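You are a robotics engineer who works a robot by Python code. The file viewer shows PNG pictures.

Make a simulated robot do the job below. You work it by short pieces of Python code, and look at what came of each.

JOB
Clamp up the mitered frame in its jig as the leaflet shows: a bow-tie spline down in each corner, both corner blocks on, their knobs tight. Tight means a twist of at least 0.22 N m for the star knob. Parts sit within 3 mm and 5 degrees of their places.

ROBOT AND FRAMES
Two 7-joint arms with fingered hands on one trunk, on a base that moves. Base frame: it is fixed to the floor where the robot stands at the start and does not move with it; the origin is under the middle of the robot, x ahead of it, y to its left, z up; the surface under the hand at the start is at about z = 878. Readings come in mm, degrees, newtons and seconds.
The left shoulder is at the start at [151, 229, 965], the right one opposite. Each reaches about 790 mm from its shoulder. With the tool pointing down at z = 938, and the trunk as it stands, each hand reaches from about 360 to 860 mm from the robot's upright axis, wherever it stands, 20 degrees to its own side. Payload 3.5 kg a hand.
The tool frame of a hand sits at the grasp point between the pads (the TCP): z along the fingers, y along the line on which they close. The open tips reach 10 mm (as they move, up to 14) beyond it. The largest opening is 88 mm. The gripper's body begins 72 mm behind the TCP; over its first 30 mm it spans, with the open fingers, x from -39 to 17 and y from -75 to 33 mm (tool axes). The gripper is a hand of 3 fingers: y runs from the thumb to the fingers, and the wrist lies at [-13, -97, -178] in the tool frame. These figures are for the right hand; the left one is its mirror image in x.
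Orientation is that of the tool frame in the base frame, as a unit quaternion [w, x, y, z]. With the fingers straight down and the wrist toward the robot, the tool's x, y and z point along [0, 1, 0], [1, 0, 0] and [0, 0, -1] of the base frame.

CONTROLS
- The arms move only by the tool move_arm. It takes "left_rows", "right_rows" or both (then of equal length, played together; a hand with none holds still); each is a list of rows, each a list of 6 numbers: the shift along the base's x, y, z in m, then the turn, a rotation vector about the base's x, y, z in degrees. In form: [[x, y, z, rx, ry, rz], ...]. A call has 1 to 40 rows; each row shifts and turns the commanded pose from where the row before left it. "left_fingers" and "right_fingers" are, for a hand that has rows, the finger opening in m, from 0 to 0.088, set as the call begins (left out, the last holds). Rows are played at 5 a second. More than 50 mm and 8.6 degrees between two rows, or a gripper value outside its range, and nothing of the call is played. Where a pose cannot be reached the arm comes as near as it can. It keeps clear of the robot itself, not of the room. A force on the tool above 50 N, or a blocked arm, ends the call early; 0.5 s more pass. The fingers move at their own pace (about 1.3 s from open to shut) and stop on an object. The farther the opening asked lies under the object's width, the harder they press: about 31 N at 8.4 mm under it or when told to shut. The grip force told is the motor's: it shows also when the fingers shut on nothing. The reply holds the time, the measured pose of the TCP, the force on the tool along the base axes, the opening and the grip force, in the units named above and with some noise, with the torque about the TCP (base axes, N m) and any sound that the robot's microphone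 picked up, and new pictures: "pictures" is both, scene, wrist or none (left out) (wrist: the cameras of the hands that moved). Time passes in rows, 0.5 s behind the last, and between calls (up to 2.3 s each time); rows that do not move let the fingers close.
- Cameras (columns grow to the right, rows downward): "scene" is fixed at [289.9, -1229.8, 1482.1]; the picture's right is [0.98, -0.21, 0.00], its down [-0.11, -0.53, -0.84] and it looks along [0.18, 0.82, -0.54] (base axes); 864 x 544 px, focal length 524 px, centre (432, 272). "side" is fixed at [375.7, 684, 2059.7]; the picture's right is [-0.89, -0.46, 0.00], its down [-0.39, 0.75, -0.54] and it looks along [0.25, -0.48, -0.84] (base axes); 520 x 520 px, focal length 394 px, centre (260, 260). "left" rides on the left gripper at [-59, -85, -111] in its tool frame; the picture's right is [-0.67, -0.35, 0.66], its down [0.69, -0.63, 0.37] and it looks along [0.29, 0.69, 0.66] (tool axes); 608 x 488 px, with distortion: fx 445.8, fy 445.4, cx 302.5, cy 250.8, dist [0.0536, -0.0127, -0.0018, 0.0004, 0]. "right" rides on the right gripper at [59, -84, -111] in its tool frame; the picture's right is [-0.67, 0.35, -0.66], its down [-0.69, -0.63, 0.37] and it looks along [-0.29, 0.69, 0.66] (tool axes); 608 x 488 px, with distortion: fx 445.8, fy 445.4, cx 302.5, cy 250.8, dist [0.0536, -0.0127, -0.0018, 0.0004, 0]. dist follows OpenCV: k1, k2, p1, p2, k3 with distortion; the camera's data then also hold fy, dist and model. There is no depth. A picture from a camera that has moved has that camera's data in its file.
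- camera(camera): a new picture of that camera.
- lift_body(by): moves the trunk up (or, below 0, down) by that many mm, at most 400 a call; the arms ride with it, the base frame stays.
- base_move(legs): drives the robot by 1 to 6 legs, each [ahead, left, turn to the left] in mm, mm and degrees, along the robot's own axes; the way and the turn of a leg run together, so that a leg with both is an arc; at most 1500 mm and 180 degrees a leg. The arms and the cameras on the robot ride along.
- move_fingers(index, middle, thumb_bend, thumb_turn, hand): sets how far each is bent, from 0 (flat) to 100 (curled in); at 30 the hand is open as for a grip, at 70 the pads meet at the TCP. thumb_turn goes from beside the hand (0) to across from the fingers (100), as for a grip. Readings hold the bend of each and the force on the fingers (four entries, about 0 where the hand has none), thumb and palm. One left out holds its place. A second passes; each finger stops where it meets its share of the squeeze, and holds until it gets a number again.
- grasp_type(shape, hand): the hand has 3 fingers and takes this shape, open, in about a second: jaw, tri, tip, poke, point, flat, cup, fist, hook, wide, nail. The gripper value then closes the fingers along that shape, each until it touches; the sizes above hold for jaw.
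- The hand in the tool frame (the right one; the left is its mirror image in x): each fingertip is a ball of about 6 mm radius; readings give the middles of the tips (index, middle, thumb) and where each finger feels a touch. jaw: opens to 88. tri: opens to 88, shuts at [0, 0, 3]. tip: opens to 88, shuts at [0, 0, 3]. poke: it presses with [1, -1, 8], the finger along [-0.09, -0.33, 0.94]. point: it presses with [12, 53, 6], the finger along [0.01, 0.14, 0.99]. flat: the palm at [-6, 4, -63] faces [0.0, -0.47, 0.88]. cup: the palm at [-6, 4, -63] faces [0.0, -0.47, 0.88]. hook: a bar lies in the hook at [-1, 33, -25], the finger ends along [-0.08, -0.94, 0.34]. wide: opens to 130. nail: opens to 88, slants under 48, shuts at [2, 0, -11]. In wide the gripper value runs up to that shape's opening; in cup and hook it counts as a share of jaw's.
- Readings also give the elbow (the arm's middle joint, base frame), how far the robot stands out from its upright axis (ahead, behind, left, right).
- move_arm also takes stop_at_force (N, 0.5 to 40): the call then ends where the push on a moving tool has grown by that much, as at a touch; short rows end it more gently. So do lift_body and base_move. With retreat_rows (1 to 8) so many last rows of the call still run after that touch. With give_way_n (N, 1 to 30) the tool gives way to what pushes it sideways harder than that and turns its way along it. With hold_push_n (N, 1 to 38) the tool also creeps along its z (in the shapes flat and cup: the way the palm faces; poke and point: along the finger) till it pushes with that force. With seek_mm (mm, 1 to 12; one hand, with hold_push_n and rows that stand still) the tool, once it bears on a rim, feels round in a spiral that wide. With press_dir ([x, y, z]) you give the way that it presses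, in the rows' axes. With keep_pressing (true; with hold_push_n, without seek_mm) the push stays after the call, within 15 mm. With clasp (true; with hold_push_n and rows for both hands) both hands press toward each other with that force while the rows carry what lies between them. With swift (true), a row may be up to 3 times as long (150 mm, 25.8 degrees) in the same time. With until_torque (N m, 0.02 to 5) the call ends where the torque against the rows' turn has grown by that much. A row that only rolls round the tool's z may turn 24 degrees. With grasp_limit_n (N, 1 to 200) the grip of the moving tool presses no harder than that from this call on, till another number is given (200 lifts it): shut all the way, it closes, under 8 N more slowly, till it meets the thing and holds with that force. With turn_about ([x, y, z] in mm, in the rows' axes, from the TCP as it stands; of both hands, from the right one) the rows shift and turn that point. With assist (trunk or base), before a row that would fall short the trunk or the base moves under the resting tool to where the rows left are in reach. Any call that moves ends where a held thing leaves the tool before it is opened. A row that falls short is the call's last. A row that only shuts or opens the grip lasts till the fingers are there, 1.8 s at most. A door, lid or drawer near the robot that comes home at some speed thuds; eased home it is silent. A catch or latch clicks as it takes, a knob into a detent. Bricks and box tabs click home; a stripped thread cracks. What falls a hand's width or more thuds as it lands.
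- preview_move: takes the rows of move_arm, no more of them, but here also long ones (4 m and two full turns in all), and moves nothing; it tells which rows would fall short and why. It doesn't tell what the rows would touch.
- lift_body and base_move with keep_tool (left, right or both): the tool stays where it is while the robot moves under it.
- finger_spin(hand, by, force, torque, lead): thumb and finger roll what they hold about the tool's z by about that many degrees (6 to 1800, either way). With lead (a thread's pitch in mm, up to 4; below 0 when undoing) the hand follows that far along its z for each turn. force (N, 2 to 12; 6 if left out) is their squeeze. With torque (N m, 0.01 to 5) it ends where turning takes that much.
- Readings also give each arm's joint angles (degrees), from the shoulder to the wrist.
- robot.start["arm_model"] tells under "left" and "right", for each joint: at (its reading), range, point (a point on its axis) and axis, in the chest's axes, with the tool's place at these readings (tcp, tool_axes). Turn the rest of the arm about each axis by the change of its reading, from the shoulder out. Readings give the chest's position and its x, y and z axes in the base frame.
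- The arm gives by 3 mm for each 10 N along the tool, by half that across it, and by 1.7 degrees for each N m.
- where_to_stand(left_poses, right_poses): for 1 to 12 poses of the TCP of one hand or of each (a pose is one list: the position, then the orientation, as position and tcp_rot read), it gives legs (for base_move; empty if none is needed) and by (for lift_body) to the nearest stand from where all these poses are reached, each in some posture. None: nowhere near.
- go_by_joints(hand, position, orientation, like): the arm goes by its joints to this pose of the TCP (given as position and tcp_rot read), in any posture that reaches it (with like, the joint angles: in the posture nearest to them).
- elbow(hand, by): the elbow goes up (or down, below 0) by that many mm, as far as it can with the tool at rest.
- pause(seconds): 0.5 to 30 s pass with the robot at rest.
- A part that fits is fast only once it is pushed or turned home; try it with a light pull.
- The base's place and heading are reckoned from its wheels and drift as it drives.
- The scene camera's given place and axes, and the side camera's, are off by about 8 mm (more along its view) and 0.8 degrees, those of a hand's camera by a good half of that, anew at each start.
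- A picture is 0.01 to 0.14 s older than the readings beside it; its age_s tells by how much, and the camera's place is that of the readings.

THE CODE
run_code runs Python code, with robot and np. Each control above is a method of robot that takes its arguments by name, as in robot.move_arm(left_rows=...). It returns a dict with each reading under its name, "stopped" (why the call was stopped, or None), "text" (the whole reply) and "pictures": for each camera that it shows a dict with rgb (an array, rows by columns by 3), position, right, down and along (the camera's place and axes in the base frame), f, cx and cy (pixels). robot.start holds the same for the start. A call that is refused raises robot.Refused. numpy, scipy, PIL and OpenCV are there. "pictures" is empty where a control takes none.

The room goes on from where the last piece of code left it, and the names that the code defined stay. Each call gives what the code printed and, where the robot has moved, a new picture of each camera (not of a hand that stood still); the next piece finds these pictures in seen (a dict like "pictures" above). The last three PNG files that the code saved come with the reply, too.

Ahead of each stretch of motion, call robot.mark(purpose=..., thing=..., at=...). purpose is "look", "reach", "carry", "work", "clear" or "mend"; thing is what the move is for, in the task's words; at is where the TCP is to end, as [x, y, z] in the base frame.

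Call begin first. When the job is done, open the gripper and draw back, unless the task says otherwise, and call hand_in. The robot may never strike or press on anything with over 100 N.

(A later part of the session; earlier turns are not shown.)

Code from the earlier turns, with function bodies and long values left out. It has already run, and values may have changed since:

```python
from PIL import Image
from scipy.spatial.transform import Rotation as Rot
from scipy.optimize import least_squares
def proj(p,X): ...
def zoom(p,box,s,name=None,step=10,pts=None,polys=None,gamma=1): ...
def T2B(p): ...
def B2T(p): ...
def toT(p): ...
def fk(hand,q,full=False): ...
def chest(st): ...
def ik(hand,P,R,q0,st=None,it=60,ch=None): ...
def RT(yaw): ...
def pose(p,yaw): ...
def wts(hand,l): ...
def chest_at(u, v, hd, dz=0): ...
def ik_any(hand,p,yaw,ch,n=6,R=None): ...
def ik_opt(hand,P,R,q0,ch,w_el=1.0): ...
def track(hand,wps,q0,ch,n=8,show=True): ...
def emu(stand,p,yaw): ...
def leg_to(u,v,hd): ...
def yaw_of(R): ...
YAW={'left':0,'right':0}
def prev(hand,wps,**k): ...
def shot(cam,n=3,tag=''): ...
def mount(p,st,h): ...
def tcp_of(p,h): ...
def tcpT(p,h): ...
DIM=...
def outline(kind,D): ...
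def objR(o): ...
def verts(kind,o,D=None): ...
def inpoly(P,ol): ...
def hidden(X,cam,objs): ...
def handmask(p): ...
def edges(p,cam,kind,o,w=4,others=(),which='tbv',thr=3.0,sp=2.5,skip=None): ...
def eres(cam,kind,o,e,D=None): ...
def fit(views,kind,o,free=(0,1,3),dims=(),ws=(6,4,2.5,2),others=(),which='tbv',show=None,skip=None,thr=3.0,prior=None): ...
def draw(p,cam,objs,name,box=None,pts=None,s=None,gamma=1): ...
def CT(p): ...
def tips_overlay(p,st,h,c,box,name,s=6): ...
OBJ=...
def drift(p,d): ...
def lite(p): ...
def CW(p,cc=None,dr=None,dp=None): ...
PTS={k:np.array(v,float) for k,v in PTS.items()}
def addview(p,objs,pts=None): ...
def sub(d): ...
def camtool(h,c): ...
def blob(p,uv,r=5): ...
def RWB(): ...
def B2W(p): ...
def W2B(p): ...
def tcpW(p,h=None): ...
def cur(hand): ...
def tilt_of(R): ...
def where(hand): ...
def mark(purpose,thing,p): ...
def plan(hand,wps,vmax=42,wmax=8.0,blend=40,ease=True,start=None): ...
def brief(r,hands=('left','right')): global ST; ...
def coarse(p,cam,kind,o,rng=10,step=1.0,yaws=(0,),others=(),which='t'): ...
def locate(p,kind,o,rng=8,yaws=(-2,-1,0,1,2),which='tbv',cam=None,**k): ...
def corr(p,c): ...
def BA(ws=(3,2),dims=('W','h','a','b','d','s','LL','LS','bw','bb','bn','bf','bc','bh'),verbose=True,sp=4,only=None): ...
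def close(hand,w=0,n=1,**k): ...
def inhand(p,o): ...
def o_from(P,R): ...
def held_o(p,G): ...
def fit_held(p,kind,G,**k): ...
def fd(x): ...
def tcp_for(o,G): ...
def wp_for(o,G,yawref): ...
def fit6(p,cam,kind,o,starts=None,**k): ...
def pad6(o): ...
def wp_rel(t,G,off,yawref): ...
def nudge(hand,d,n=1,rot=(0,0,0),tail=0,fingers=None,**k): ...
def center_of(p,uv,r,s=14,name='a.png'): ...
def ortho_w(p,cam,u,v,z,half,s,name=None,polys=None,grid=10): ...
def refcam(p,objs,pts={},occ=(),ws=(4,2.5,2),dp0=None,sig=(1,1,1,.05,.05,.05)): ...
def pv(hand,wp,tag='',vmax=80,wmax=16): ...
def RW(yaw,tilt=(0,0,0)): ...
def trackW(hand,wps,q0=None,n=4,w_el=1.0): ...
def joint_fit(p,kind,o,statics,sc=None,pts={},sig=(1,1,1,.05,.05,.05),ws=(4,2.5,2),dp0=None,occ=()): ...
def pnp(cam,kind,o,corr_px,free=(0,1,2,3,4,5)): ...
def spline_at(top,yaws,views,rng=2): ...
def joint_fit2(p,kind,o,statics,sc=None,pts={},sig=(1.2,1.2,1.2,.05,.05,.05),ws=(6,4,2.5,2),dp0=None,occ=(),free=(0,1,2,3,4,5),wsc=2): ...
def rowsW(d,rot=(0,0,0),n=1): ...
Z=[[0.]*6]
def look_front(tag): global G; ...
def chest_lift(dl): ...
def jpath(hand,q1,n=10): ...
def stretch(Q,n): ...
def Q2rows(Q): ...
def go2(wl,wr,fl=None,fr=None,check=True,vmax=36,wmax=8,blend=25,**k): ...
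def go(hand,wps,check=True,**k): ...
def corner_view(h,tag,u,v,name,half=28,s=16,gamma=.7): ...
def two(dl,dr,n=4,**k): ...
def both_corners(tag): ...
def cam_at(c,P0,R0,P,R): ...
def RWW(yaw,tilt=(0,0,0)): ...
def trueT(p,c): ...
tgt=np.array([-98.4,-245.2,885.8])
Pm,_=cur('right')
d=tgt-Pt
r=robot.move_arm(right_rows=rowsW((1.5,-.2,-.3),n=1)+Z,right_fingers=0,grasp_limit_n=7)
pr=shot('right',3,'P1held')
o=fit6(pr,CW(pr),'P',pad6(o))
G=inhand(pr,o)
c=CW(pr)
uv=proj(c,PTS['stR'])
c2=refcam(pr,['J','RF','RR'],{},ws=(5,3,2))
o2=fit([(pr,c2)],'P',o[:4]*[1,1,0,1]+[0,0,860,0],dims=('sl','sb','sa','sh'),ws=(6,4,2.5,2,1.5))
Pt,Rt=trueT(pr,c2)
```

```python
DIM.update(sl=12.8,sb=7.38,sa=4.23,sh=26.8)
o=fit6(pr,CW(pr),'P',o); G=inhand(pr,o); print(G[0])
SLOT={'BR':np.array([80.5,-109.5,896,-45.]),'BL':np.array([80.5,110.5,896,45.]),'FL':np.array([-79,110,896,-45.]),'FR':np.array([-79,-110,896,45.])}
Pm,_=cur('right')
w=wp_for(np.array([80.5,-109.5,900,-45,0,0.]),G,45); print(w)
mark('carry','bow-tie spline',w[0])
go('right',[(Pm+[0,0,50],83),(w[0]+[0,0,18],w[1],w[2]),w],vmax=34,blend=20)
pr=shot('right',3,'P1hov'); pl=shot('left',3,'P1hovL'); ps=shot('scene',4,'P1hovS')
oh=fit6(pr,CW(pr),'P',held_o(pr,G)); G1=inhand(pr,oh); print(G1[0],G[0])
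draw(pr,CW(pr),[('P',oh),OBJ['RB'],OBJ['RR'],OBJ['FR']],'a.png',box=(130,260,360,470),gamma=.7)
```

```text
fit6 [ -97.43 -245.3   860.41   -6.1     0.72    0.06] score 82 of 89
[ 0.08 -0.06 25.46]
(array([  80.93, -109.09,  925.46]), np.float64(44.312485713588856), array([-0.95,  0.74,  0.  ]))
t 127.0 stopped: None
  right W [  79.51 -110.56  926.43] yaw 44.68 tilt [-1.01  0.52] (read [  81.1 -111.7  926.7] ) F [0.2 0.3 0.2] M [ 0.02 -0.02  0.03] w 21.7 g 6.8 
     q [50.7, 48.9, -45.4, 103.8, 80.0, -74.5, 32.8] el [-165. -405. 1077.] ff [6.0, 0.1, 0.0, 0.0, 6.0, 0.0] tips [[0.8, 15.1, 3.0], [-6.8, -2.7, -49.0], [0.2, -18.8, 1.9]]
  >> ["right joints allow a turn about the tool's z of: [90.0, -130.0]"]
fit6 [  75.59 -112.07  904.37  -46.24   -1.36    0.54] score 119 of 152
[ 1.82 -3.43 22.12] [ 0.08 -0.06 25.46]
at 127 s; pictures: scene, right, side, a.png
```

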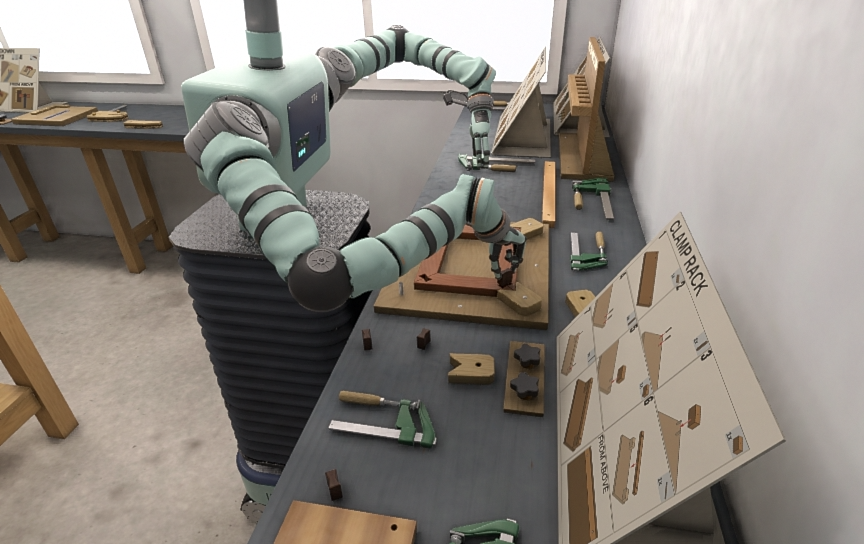

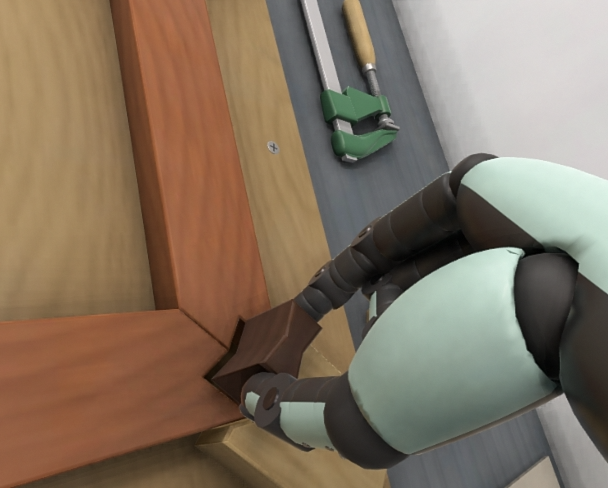

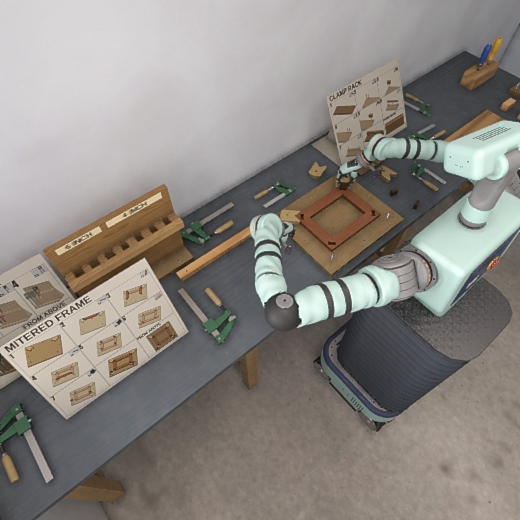

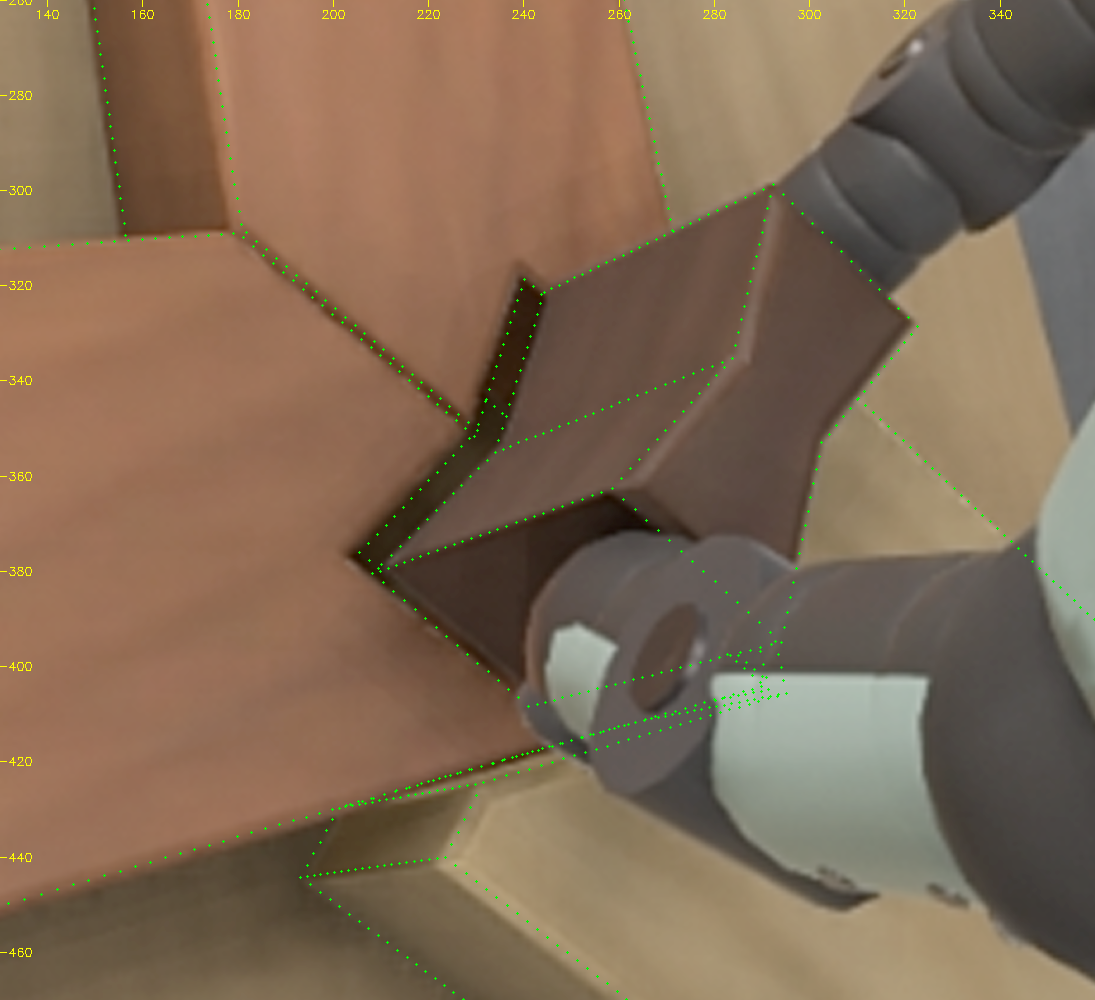

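```python
oh=held_o(pr,G); print(oh)
box=(190,285,330,415)
a=draw(pr,CW(pr),[('P',oh)],None,box=box,s=7,gamma=.6); b=zoom(pr,box,7,None,step=10,gamma=.6)
Image.fromarray(np.hstack([a,b])).save('a.png')
c=CW(pr); uv=proj(c,PTS['SB']); print(uv); center_of(pr,uv,14,name='b.png')
draw(pl,CW(pl),[('P',oh),OBJ['RB'],OBJ['RR'],OBJ['FR']],'c.png',box=(205,15,305,95),gamma=.7)
```

```text
[  79.18 -111.    900.98  -44.63   -0.06   -0.22]
[273.91 148.88]
at 127 s; pictures: a.png, b.png, c.png
```

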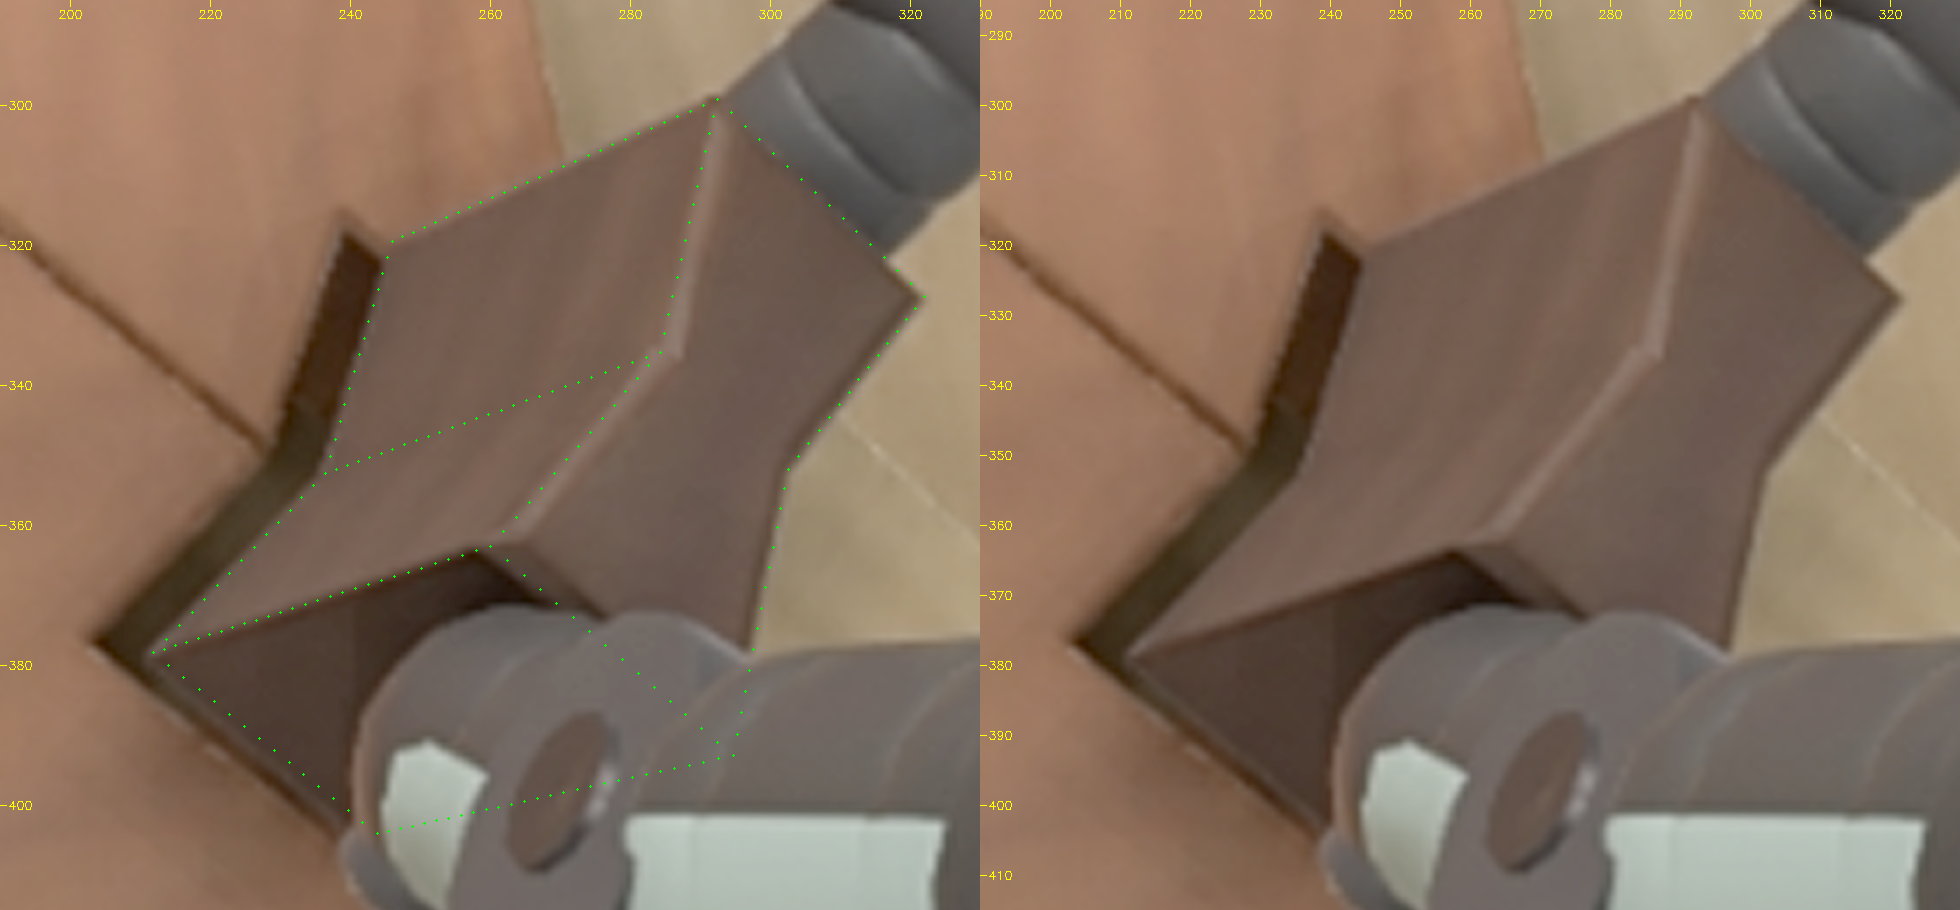

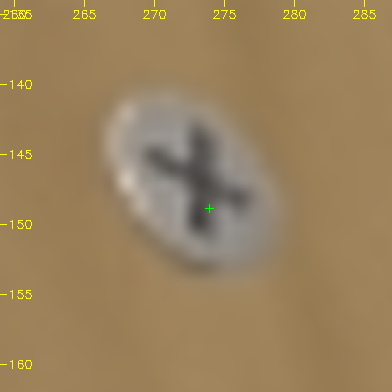

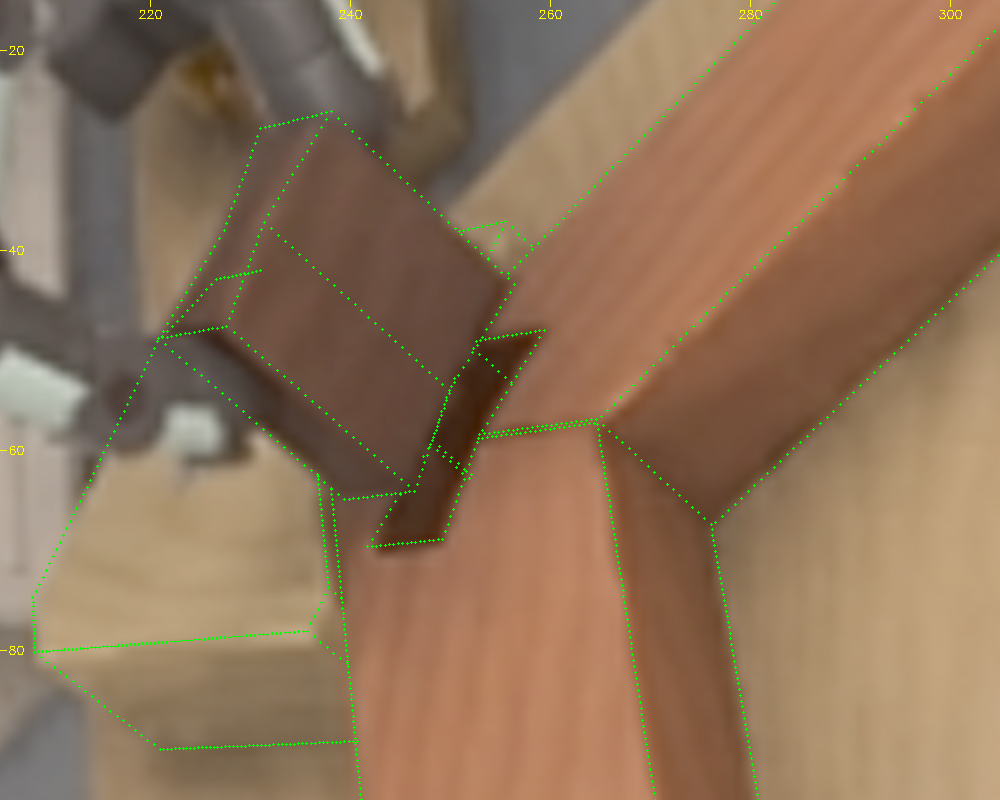

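```python
_outline0=globals().get('_outline0',outline)
def outline(kind,D):
    if kind=='T': return np.array([(D['a'],0),(D['b'],D['d']),(-D['b'],D['d']),(-D['a'],0),(-D['b'],-D['d']),(D['b'],-D['d'])]),0.01
    return _outline0(kind,D)
def shift2d(p,c,items,others=(),ws=(3,2.5,2),thr=3,d0=None):
    # items: [(kind,o,which)] moved together in the plane across the view ray
    X=np.array(items[0][1][:3],float); r=X-c['position']; r/=np.linalg.norm(r)
    e1=np.cross(r,[0,0,1.]); e1/=np.linalg.norm(e1); e2=np.cross(r,e1); E=np.array([e1,e2]); x=np.zeros(2) if d0 is None else E@d0
    def mv(o,x): o=np.array(o,float); o[:3]+=x@E; return o
    for w in ws:
        es=[edges(p,c,k,mv(o,x),w,list(others),wh,thr=thr,sp=1.5) for k,o,wh in items]
        f=lambda x: np.concatenate([eres(c,k,mv(o,x),e) for (k,o,wh),e in zip(items,es) if len(e)])
        sl=least_squares(f,x,loss='cauchy',f_scale=.5); x=sl.x
    return x,E,np.concatenate(es),float(np.median(np.abs(sl.fun)))
def slot_off(pr,oh,name,pl=None,show='a.png',sig0=1.2,slot=None):
    s=np.array(SLOT[name] if slot is None else slot,float); s[2]=895.4; A=[np.eye(3)/sig0]; b=[np.zeros(3)]; ims=[]
    for p,sg in((pr,.15),(pl,.35)):
        if p is None: continue
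        c=CW(p)
        xs,E,es,ms=shift2d(p,c,[('P',oh,'tv' if p is pr else 'tvb')],ws=(2.5,2,1.5) if p is pr else(3.5,2.5,2))
        o2=np.array(oh); o2[:3]+=xs@E
        xt,Et,et,mt=shift2d(p,c,[('T',s,'t')],others=[('P',o2)],ws=(3.5,2.5,2,1.5))
        s2=s.copy(); s2[:3]+=xt@Et; d=xs@E-xt@Et
        print(p['cam'],'spline',xs,len(es),round(ms,2),'slot',xt,len(et),round(mt,2))
        A.append(Et/sg); b.append(Et@d/sg)
        uv=proj(c,np.r_[verts('P',o2),verts('T',s2)]); box=(int(uv[:,0].min()-10),int(uv[:,1].min()-10),int(uv[:,0].max()+10),int(uv[:,1].max()+10))
        im=draw(p,c,[('P',o2),('T',s2)],None,box=box,s=800/(box[3]-box[1]),gamma=.6,pts=np.r_[es[:,3:5],et[:,3:5]]); ims.append(im[:798])
        if p is pr:
            D=np.linalg.lstsq(np.vstack(A),np.concatenate(b),rcond=None)[0]; print('  one view: foot - slot',oh[:3]+D-[s[0],s[1],896])
    D=np.linalg.lstsq(np.vstack(A),np.concatenate(b),rcond=None)[0]; off=oh[:3]+D-[s[0],s[1],896]
    print('  foot - slot',off,'res',np.vstack(A)@D-np.concatenate(b),'yaw',oh[3]-s[3],'tilt',oh[4:])
    if show: Image.fromarray(np.hstack(ims)).save(show)
    return off
off=slot_off(pr,oh,'BR',pl)
```

```text
right spline [-0.01  0.05] 182 0.33 slot [0.2  0.45] 72 0.24
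  one view: foot - slot [-1.03 -1.25  5.2 ]
left spline [-0.27 -0.01] 68 0.3 slot [-0.44 -0.31] 20 0.09
  foot - slot [-1.11 -1.25  5.13] res [ 0.18  0.21  0.12 -0.02  0.76 -1.32 -1.08] yaw 0.3687163631827701 tilt [-0.06 -0.22]
at 127 s; pictures: a.png
```

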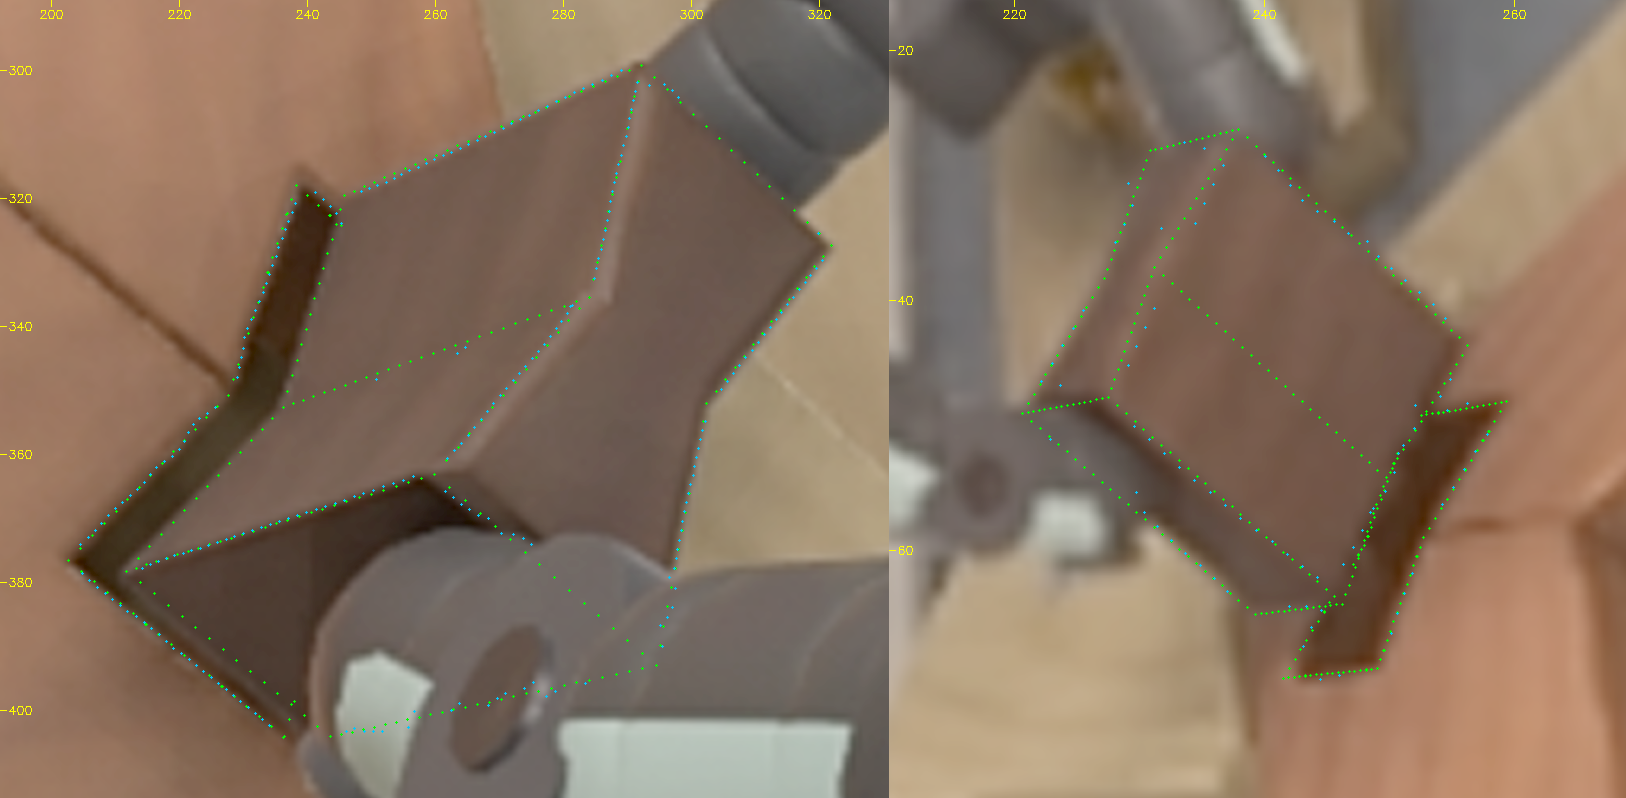

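```python
nudge('right',(1.1,1.25,-3.5),n=2,rot=(0,0,-.3),tail=1)
pr=shot('right',3,'P1hov2'); pl=shot('left',3,'P1hov2L')
oh=held_o(pr,G); off=slot_off(pr,oh,'BR',pl)
```

```text
t 127.7 stopped: None
  right W [  81.68 -109.77  921.3 ] yaw 44.06 tilt [-1.15  0.64] (read [  82.8 -109.1  921.7] ) F [0.1 0.8 0.1] M [ 0.   -0.01 -0.  ] w 21.7 g 7.3 
     q [50.6, 48.2, -45.8, 103.1, 79.1, -74.4, 33.1] el [-163. -400. 1074.] ff [6.1, 0.1, 0.0, 0.0, 6.0, 0.1] tips [[0.8, 15.1, 3.0], [-6.8, -2.7, -49.0], [0.2, -18.8, 1.9]]
  >> ["right joints allow a turn about the tool's z of: [90.0, -140.0]"]
right spline [0.01 0.08] 180 0.32 slot [0.89 0.5 ] 54 0.1
  one view: foot - slot [1.03 0.13 0.09]
left spline [ 0.65 -1.61] 63 0.32 slot [ 0.64 -2.32] 11 0.13
  foot - slot [ 1.    0.13 -0.1 ] res [ 0.17  0.75  0.04  0.05  0.89 -1.54 -1.31] yaw -0.24541340831785163 tilt [-0.21 -0.11]
at 128 s; pictures: scene, right, side, a.png
```

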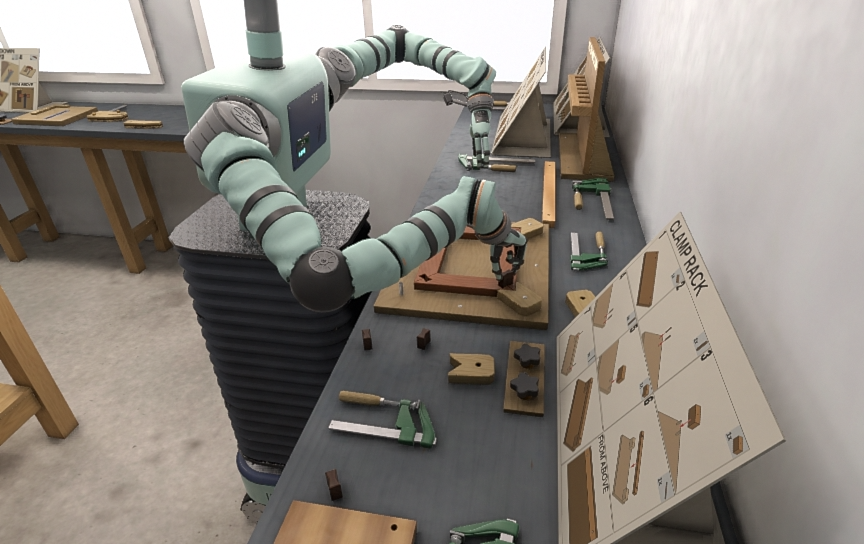

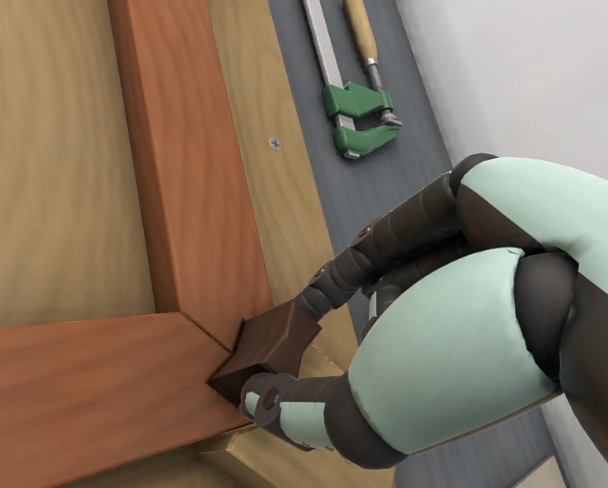

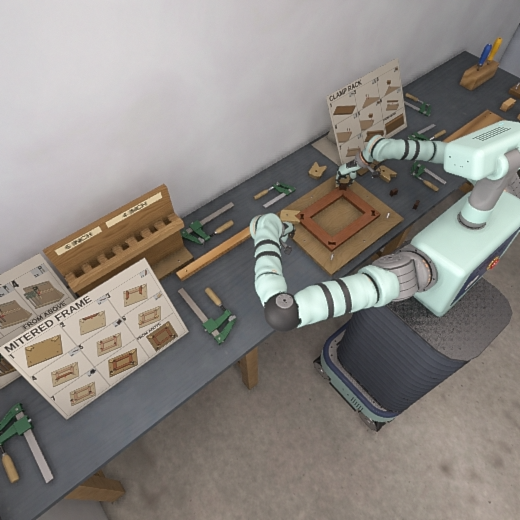

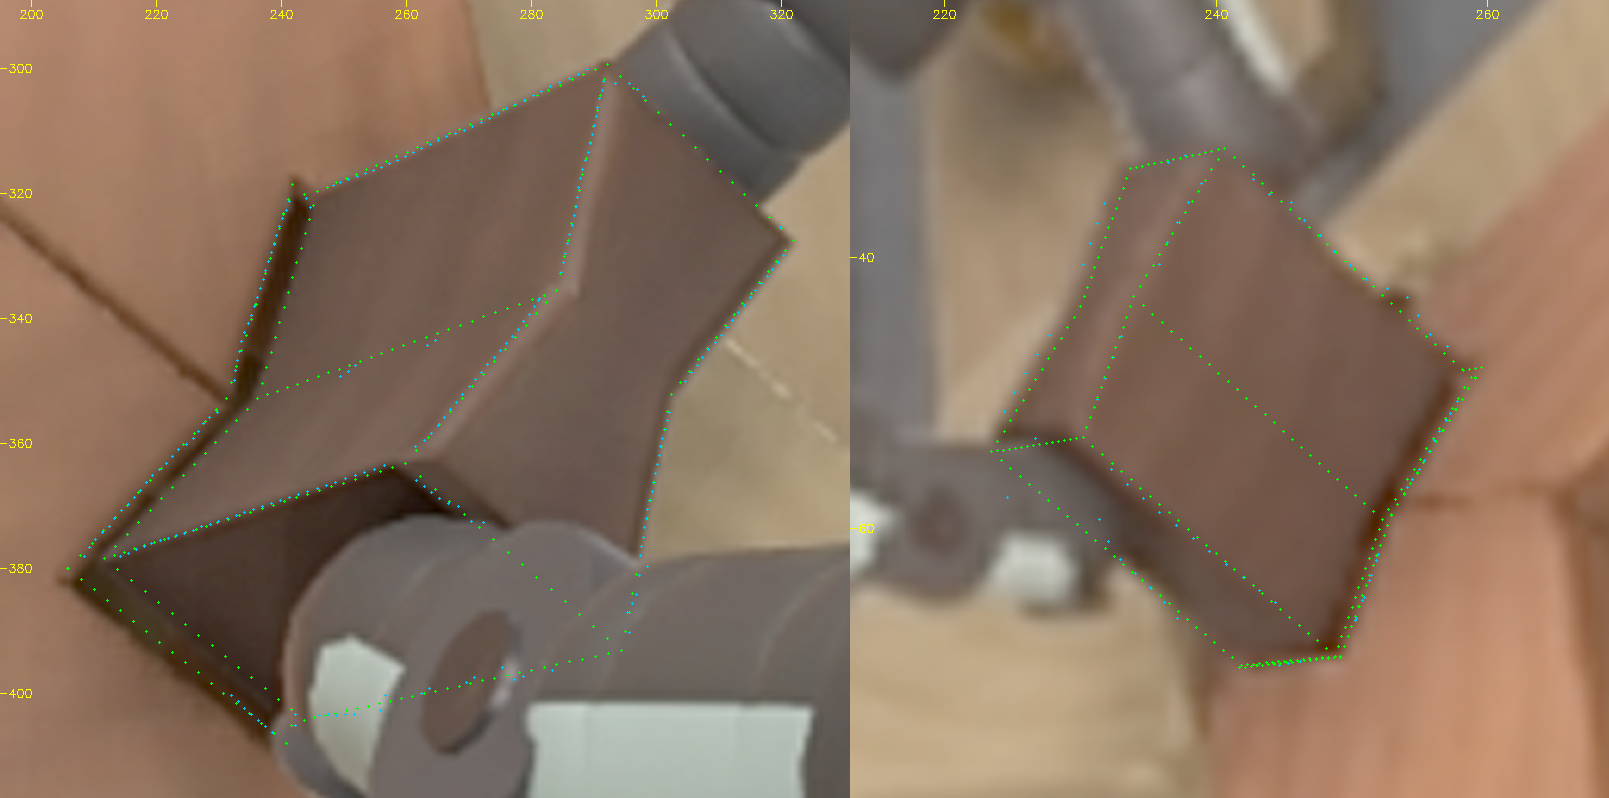

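```python
mark('carry','bow-tie spline',(80.8,-109.5,908))
r=robot.move_arm(right_rows=rowsW((-.8,-.2,0),n=1)+rowsW((0,0,-4),n=3)+rowsW((0,0,-9),n=3),stop_at_force=3); brief(r,('right',))
pr=shot('right',3,'P1in'); pl=shot('left',3,'P1inL')
oh=held_o(pr,G); print(oh)
a=draw(pr,CW(pr),[('P',oh)],None,box=(190,270,350,430),s=5,gamma=.6); b=zoom(pl,(205,15,285,95),10,None,gamma=.6)
Image.fromarray(np.hstack([a,b])).save('a.png')
```

```text
t 129.5 stopped: None
  right W [  81.22 -108.82  909.19] yaw 44.10 tilt [-1.06  0.66] (read [  82.  -108.8  911.1] ) F [ 0.3 -0.3 -0.7] M [-0.01 -0.01 -0.  ] w 21.2 g 6.6 
     q [49.4, 47.5, -46.1, 102.4, 77.4, -72.9, 32.1] el [-168. -400. 1067.] ff [6.2, 0.0, 0.1, 0.1, 6.1, 0.1] tips [[0.8, 15.1, 3.0], [-7.1, -1.7, -49.4], [0.2, -18.8, 1.9]]
  >> ["right joints allow a turn about the tool's z of: [90.0, -250.0]"]
[  80.82 -109.27  883.74  -45.21   -0.12   -0.09]
at 129 s; pictures: scene, right, side, a.png
```

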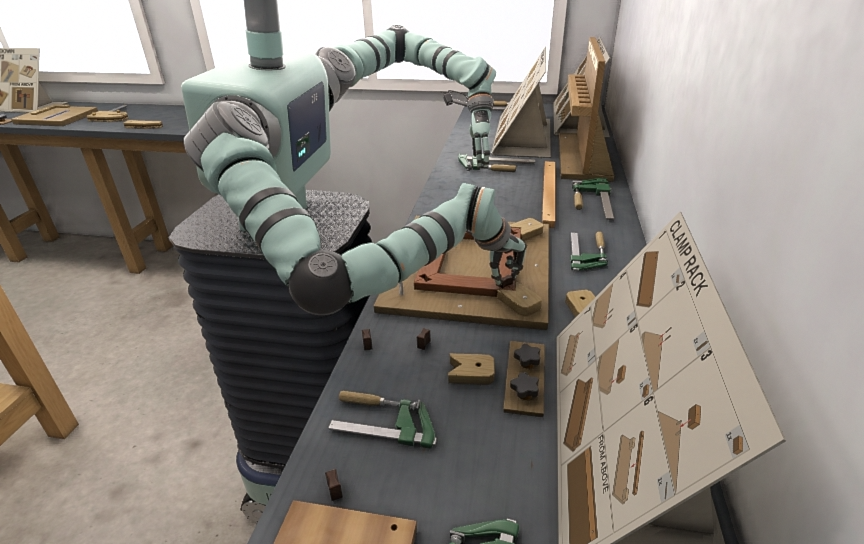

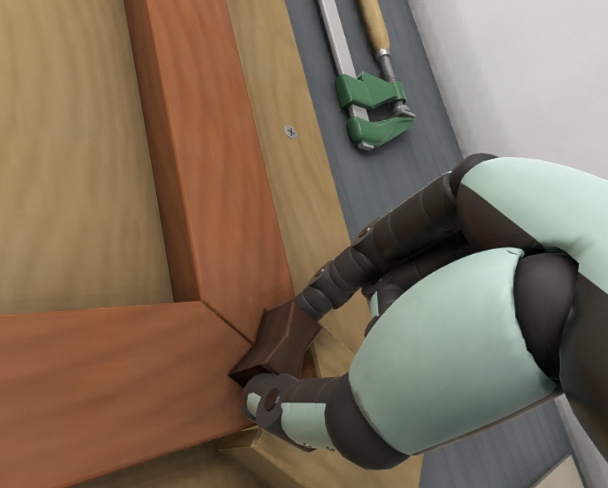

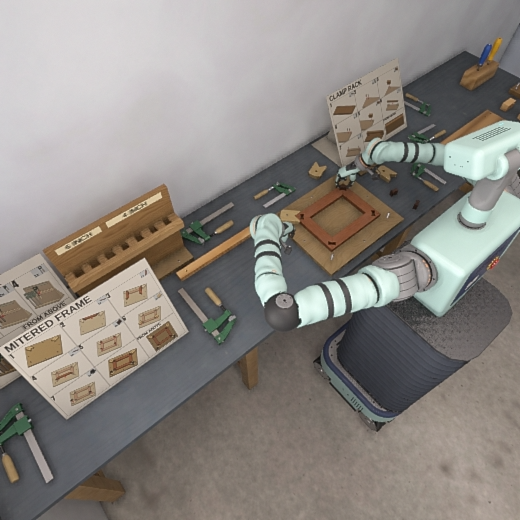

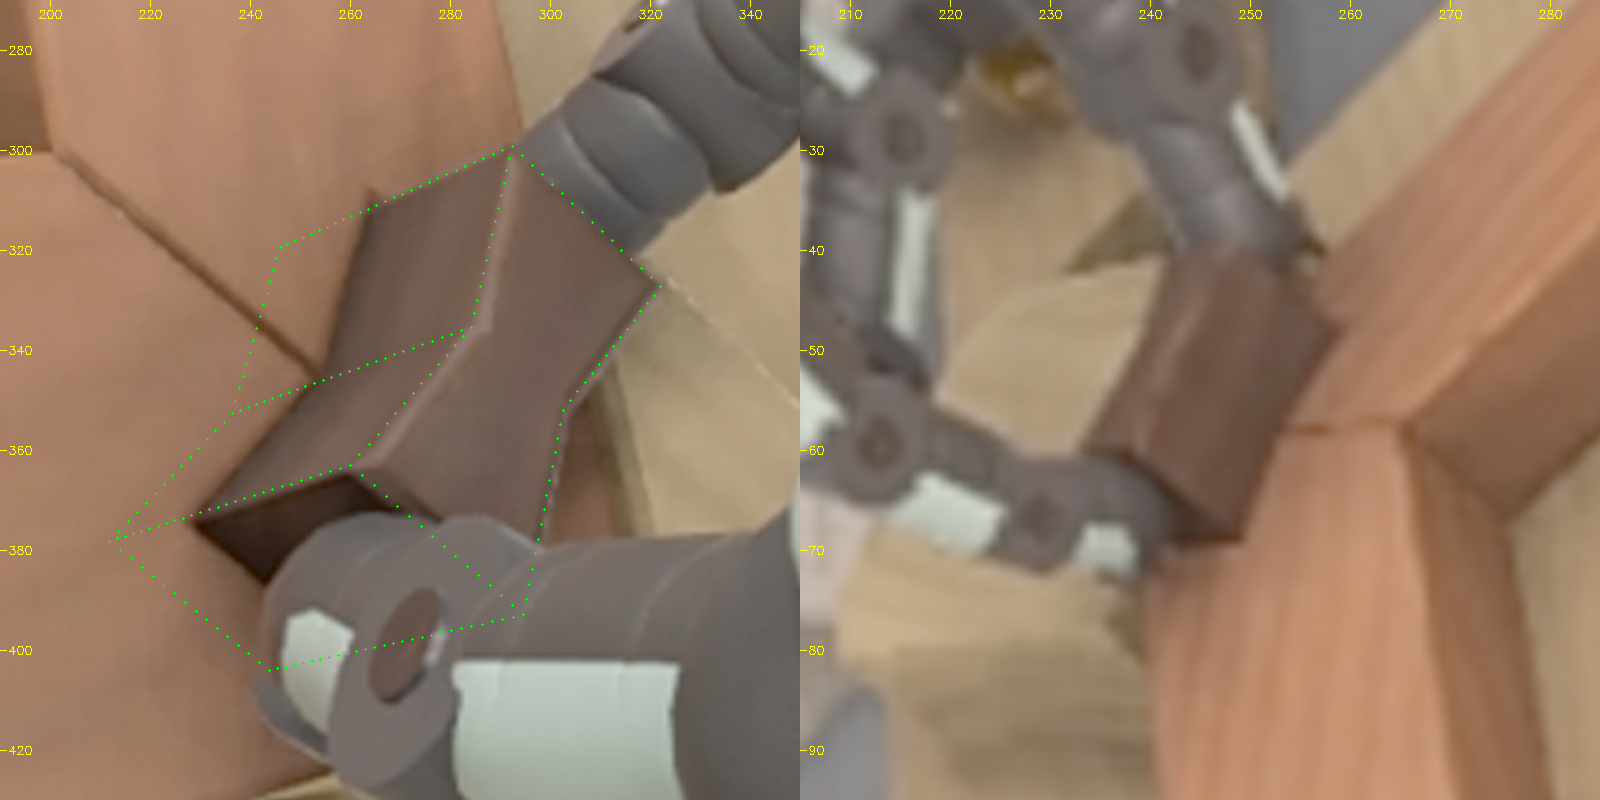

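```python
r=robot.move_arm(right_rows=rowsW((0,0,-2.8),n=1),stop_at_force=3); brief(r,('right',))
mark('clear','bow-tie spline',(81,-109,915))
r=robot.move_arm(right_rows=Z+rowsW((0,0,8),n=2),right_fingers=.032); brief(r,('right',))
pr=shot('right',3,'P1rel'); pl=shot('left',3,'P1relL'); ps=shot('scene',4,'P1relS')
o1=np.array([80.5,-109.5,878,-45.])
a=draw(pr,CW(pr),[('P',o1),OBJ['RB'],OBJ['RR']],None,box=(190,270,350,430),s=5,gamma=.6); b=draw(pl,CW(pl),[('P',o1),OBJ['RB'],OBJ['RR']],None,box=(205,15,285,95),s=10,gamma=.6)
Image.fromarray(np.hstack([a,b])).save('a.png')
locate(ps,'P',OBJ['P2'][1],rng=4,yaws=tuple(range(-9,10,3)),cam=CW(ps))
```

```text
t 130.0 stopped: None
  right W [  81.16 -109.49  906.3 ] yaw 44.02 tilt [-1.03  0.66] (read [  80.8 -109.1  907.3] ) F [-0.3 -1.   1.5] M [-0.02 -0.03 -0.02] w 21.2 g 6.7 
     q [49.1, 47.4, -46.2, 102.3, 77.1, -72.6, 31.9] el [-168. -400. 1067.] ff [6.9, 0.0, 0.1, 0.1, 6.4, 0.0] tips [[0.8, 15.1, 3.0], [-7.1, -1.7, -49.4], [-1.3, -19.3, 2.5]]
  >> ["right joints allow a turn about the tool's z of: [90.0, -250.0]"]
t 131.9 stopped: None
  right W [  80.98 -109.15  914.46] yaw 44.08 tilt [-1.07  0.73] (read [  81.6 -109.2  915.5] ) F [-0.2  0.1  0.2] M [-0.04 -0.01  0.  ] w 32.2 g 0.0 
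     q [49.9, 48.0, -46.0, 102.8, 78.2, -73.4, 32.5] el [-165. -402. 1073.] ff [0.0, 0.0, 0.0, 0.1, 0.0, 0.0] tips [[0.0, 21.6, 2.8], [-6.3, -2.6, -42.9], [-1.7, -23.4, 1.7]]
  >> ["right joints allow a turn about the tool's z of: [90.0, -250.0]"]
P [ -51.25 -270.08  860.    -11.76] {} n [19] med 0.16
at 132 s; pictures: scene, right, side, a.png
```

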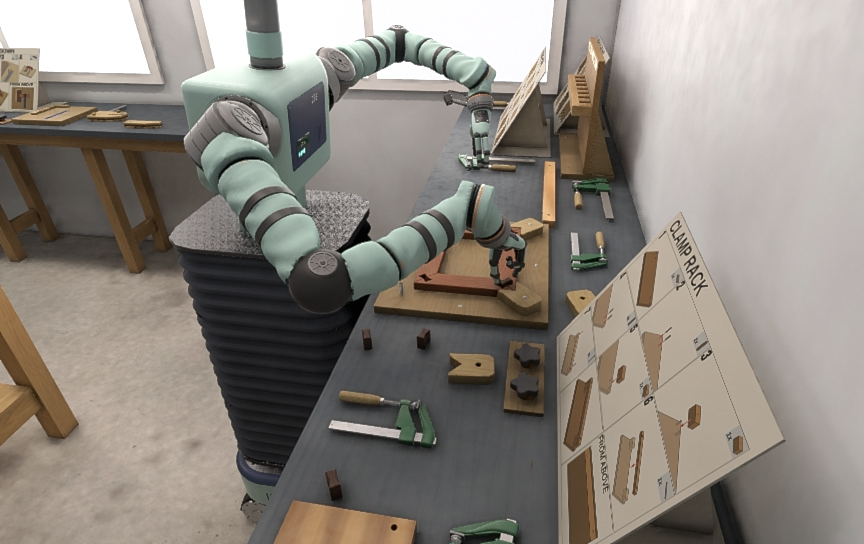

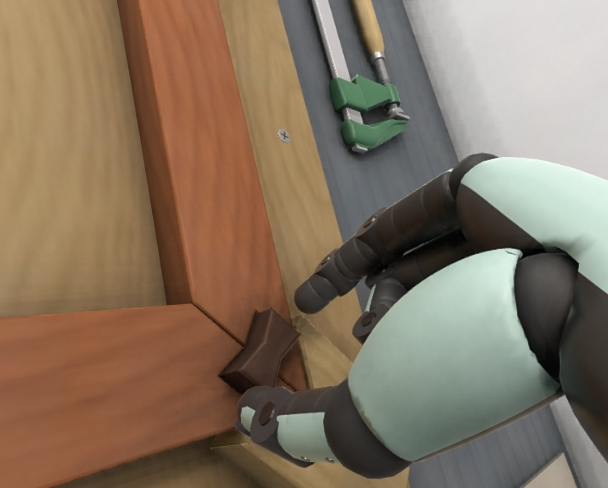

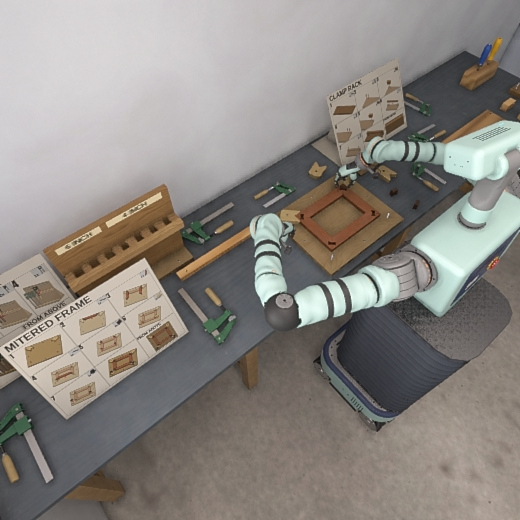

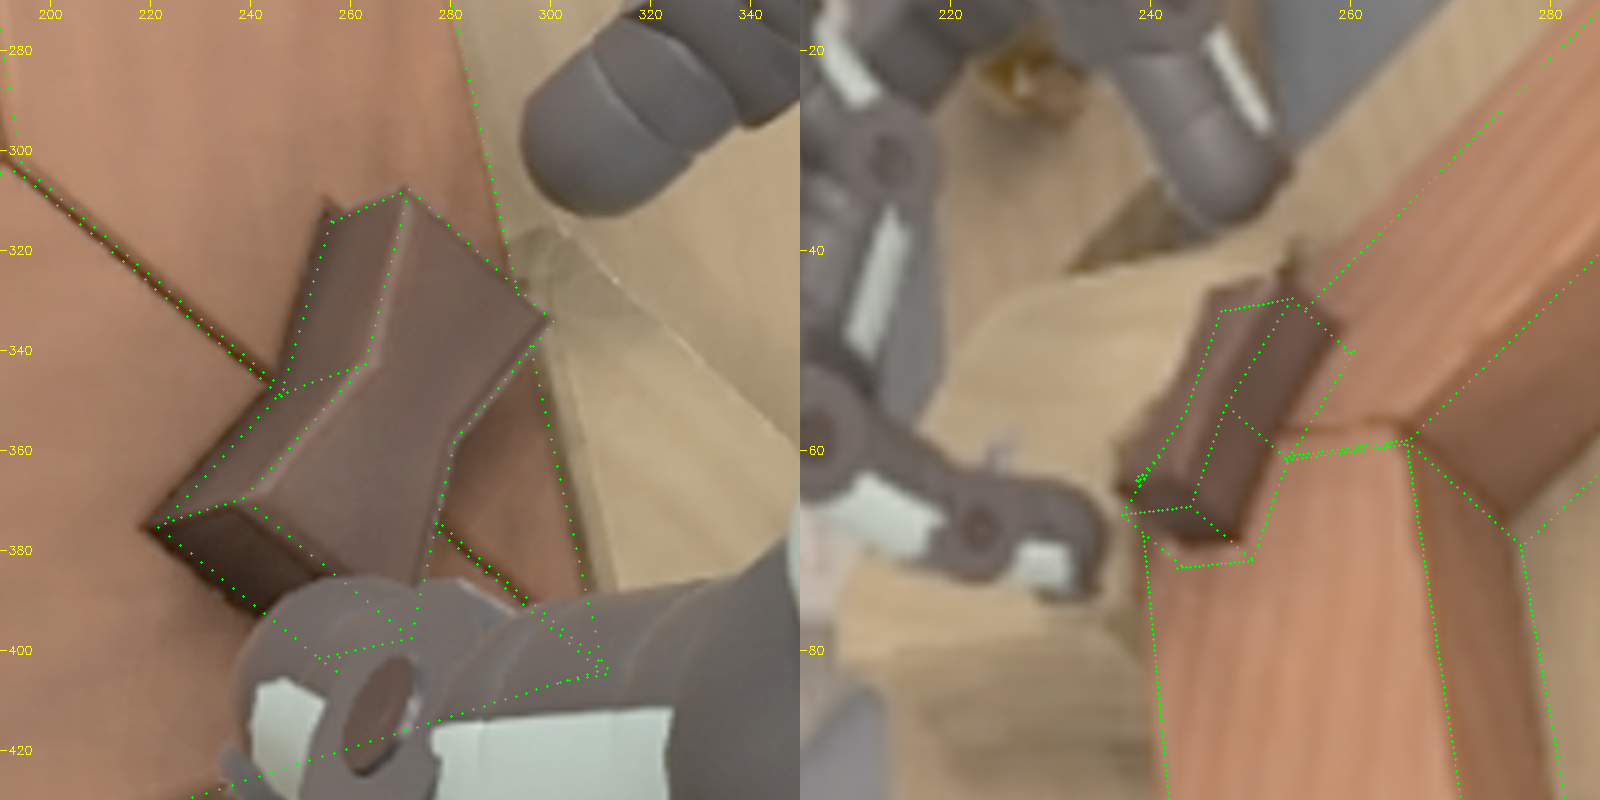

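```python
OBJ['Q1']=('P',np.array([80.7,-109.4,878,-45.]))
OBJ['P2']=('P',np.array([-50.3,-271.6,860,-12.7]))
Pm,_=cur('right'); YAW['right']=44
tgt=np.array([-50.3,-271.6,886.3]); mark('reach','bow-tie spline',tgt)
go('right',[(Pm+[0,0,18],44),(tgt+[0,0,36],-12.7),(tgt,-12.7)],vmax=34,blend=18)
pr=shot('right',3,'P2pre')
o=locate(pr,'P',OBJ['P2'][1],rng=4,yaws=(-2,0,2))
print(inhand(pr,pad6(o))[0])
o6=fit6(pr,CW(pr),'P',pad6(o)); print(inhand(pr,o6)[0])
draw(pr,CW(pr),[('P',o)],'a.png',box=(180,250,400,460),gamma=.7)
```

```text
t 134.5 stopped: None
  right W [ -48.74 -273.34  885.59] yaw -12.83 tilt [ 0.04 -0.26] (read [ -49.5 -271.7  886.8] ) F [0.1 0.6 0.3] M [-0.05 -0.02 -0.03] w 32.2 g 0.0 
     q [17.7, 70.2, -36.1, 136.4, 52.3, -94.7, 106.2] el [-313. -499. 1084.] ff [0.1, 0.0, 0.0, 0.0, 0.1, 0.0] tips [[0.0, 21.6, 2.8], [-6.4, -3.1, -39.9], [0.4, -23.3, 1.9]]
  >> ["right joints allow a turn about the tool's z of: [40.0, -310.0]"]
P [ -49.85 -273.29  860.    -13.45] {} n [100] med 0.21
[-0.24 -1.2  25.58]
fit6 [ -48.67 -273.56  859.4   -12.55    2.13   -1.82] score 74 of 97
[-0.24  0.   26.19]
at 135 s; pictures: scene, right, side, a.png
```

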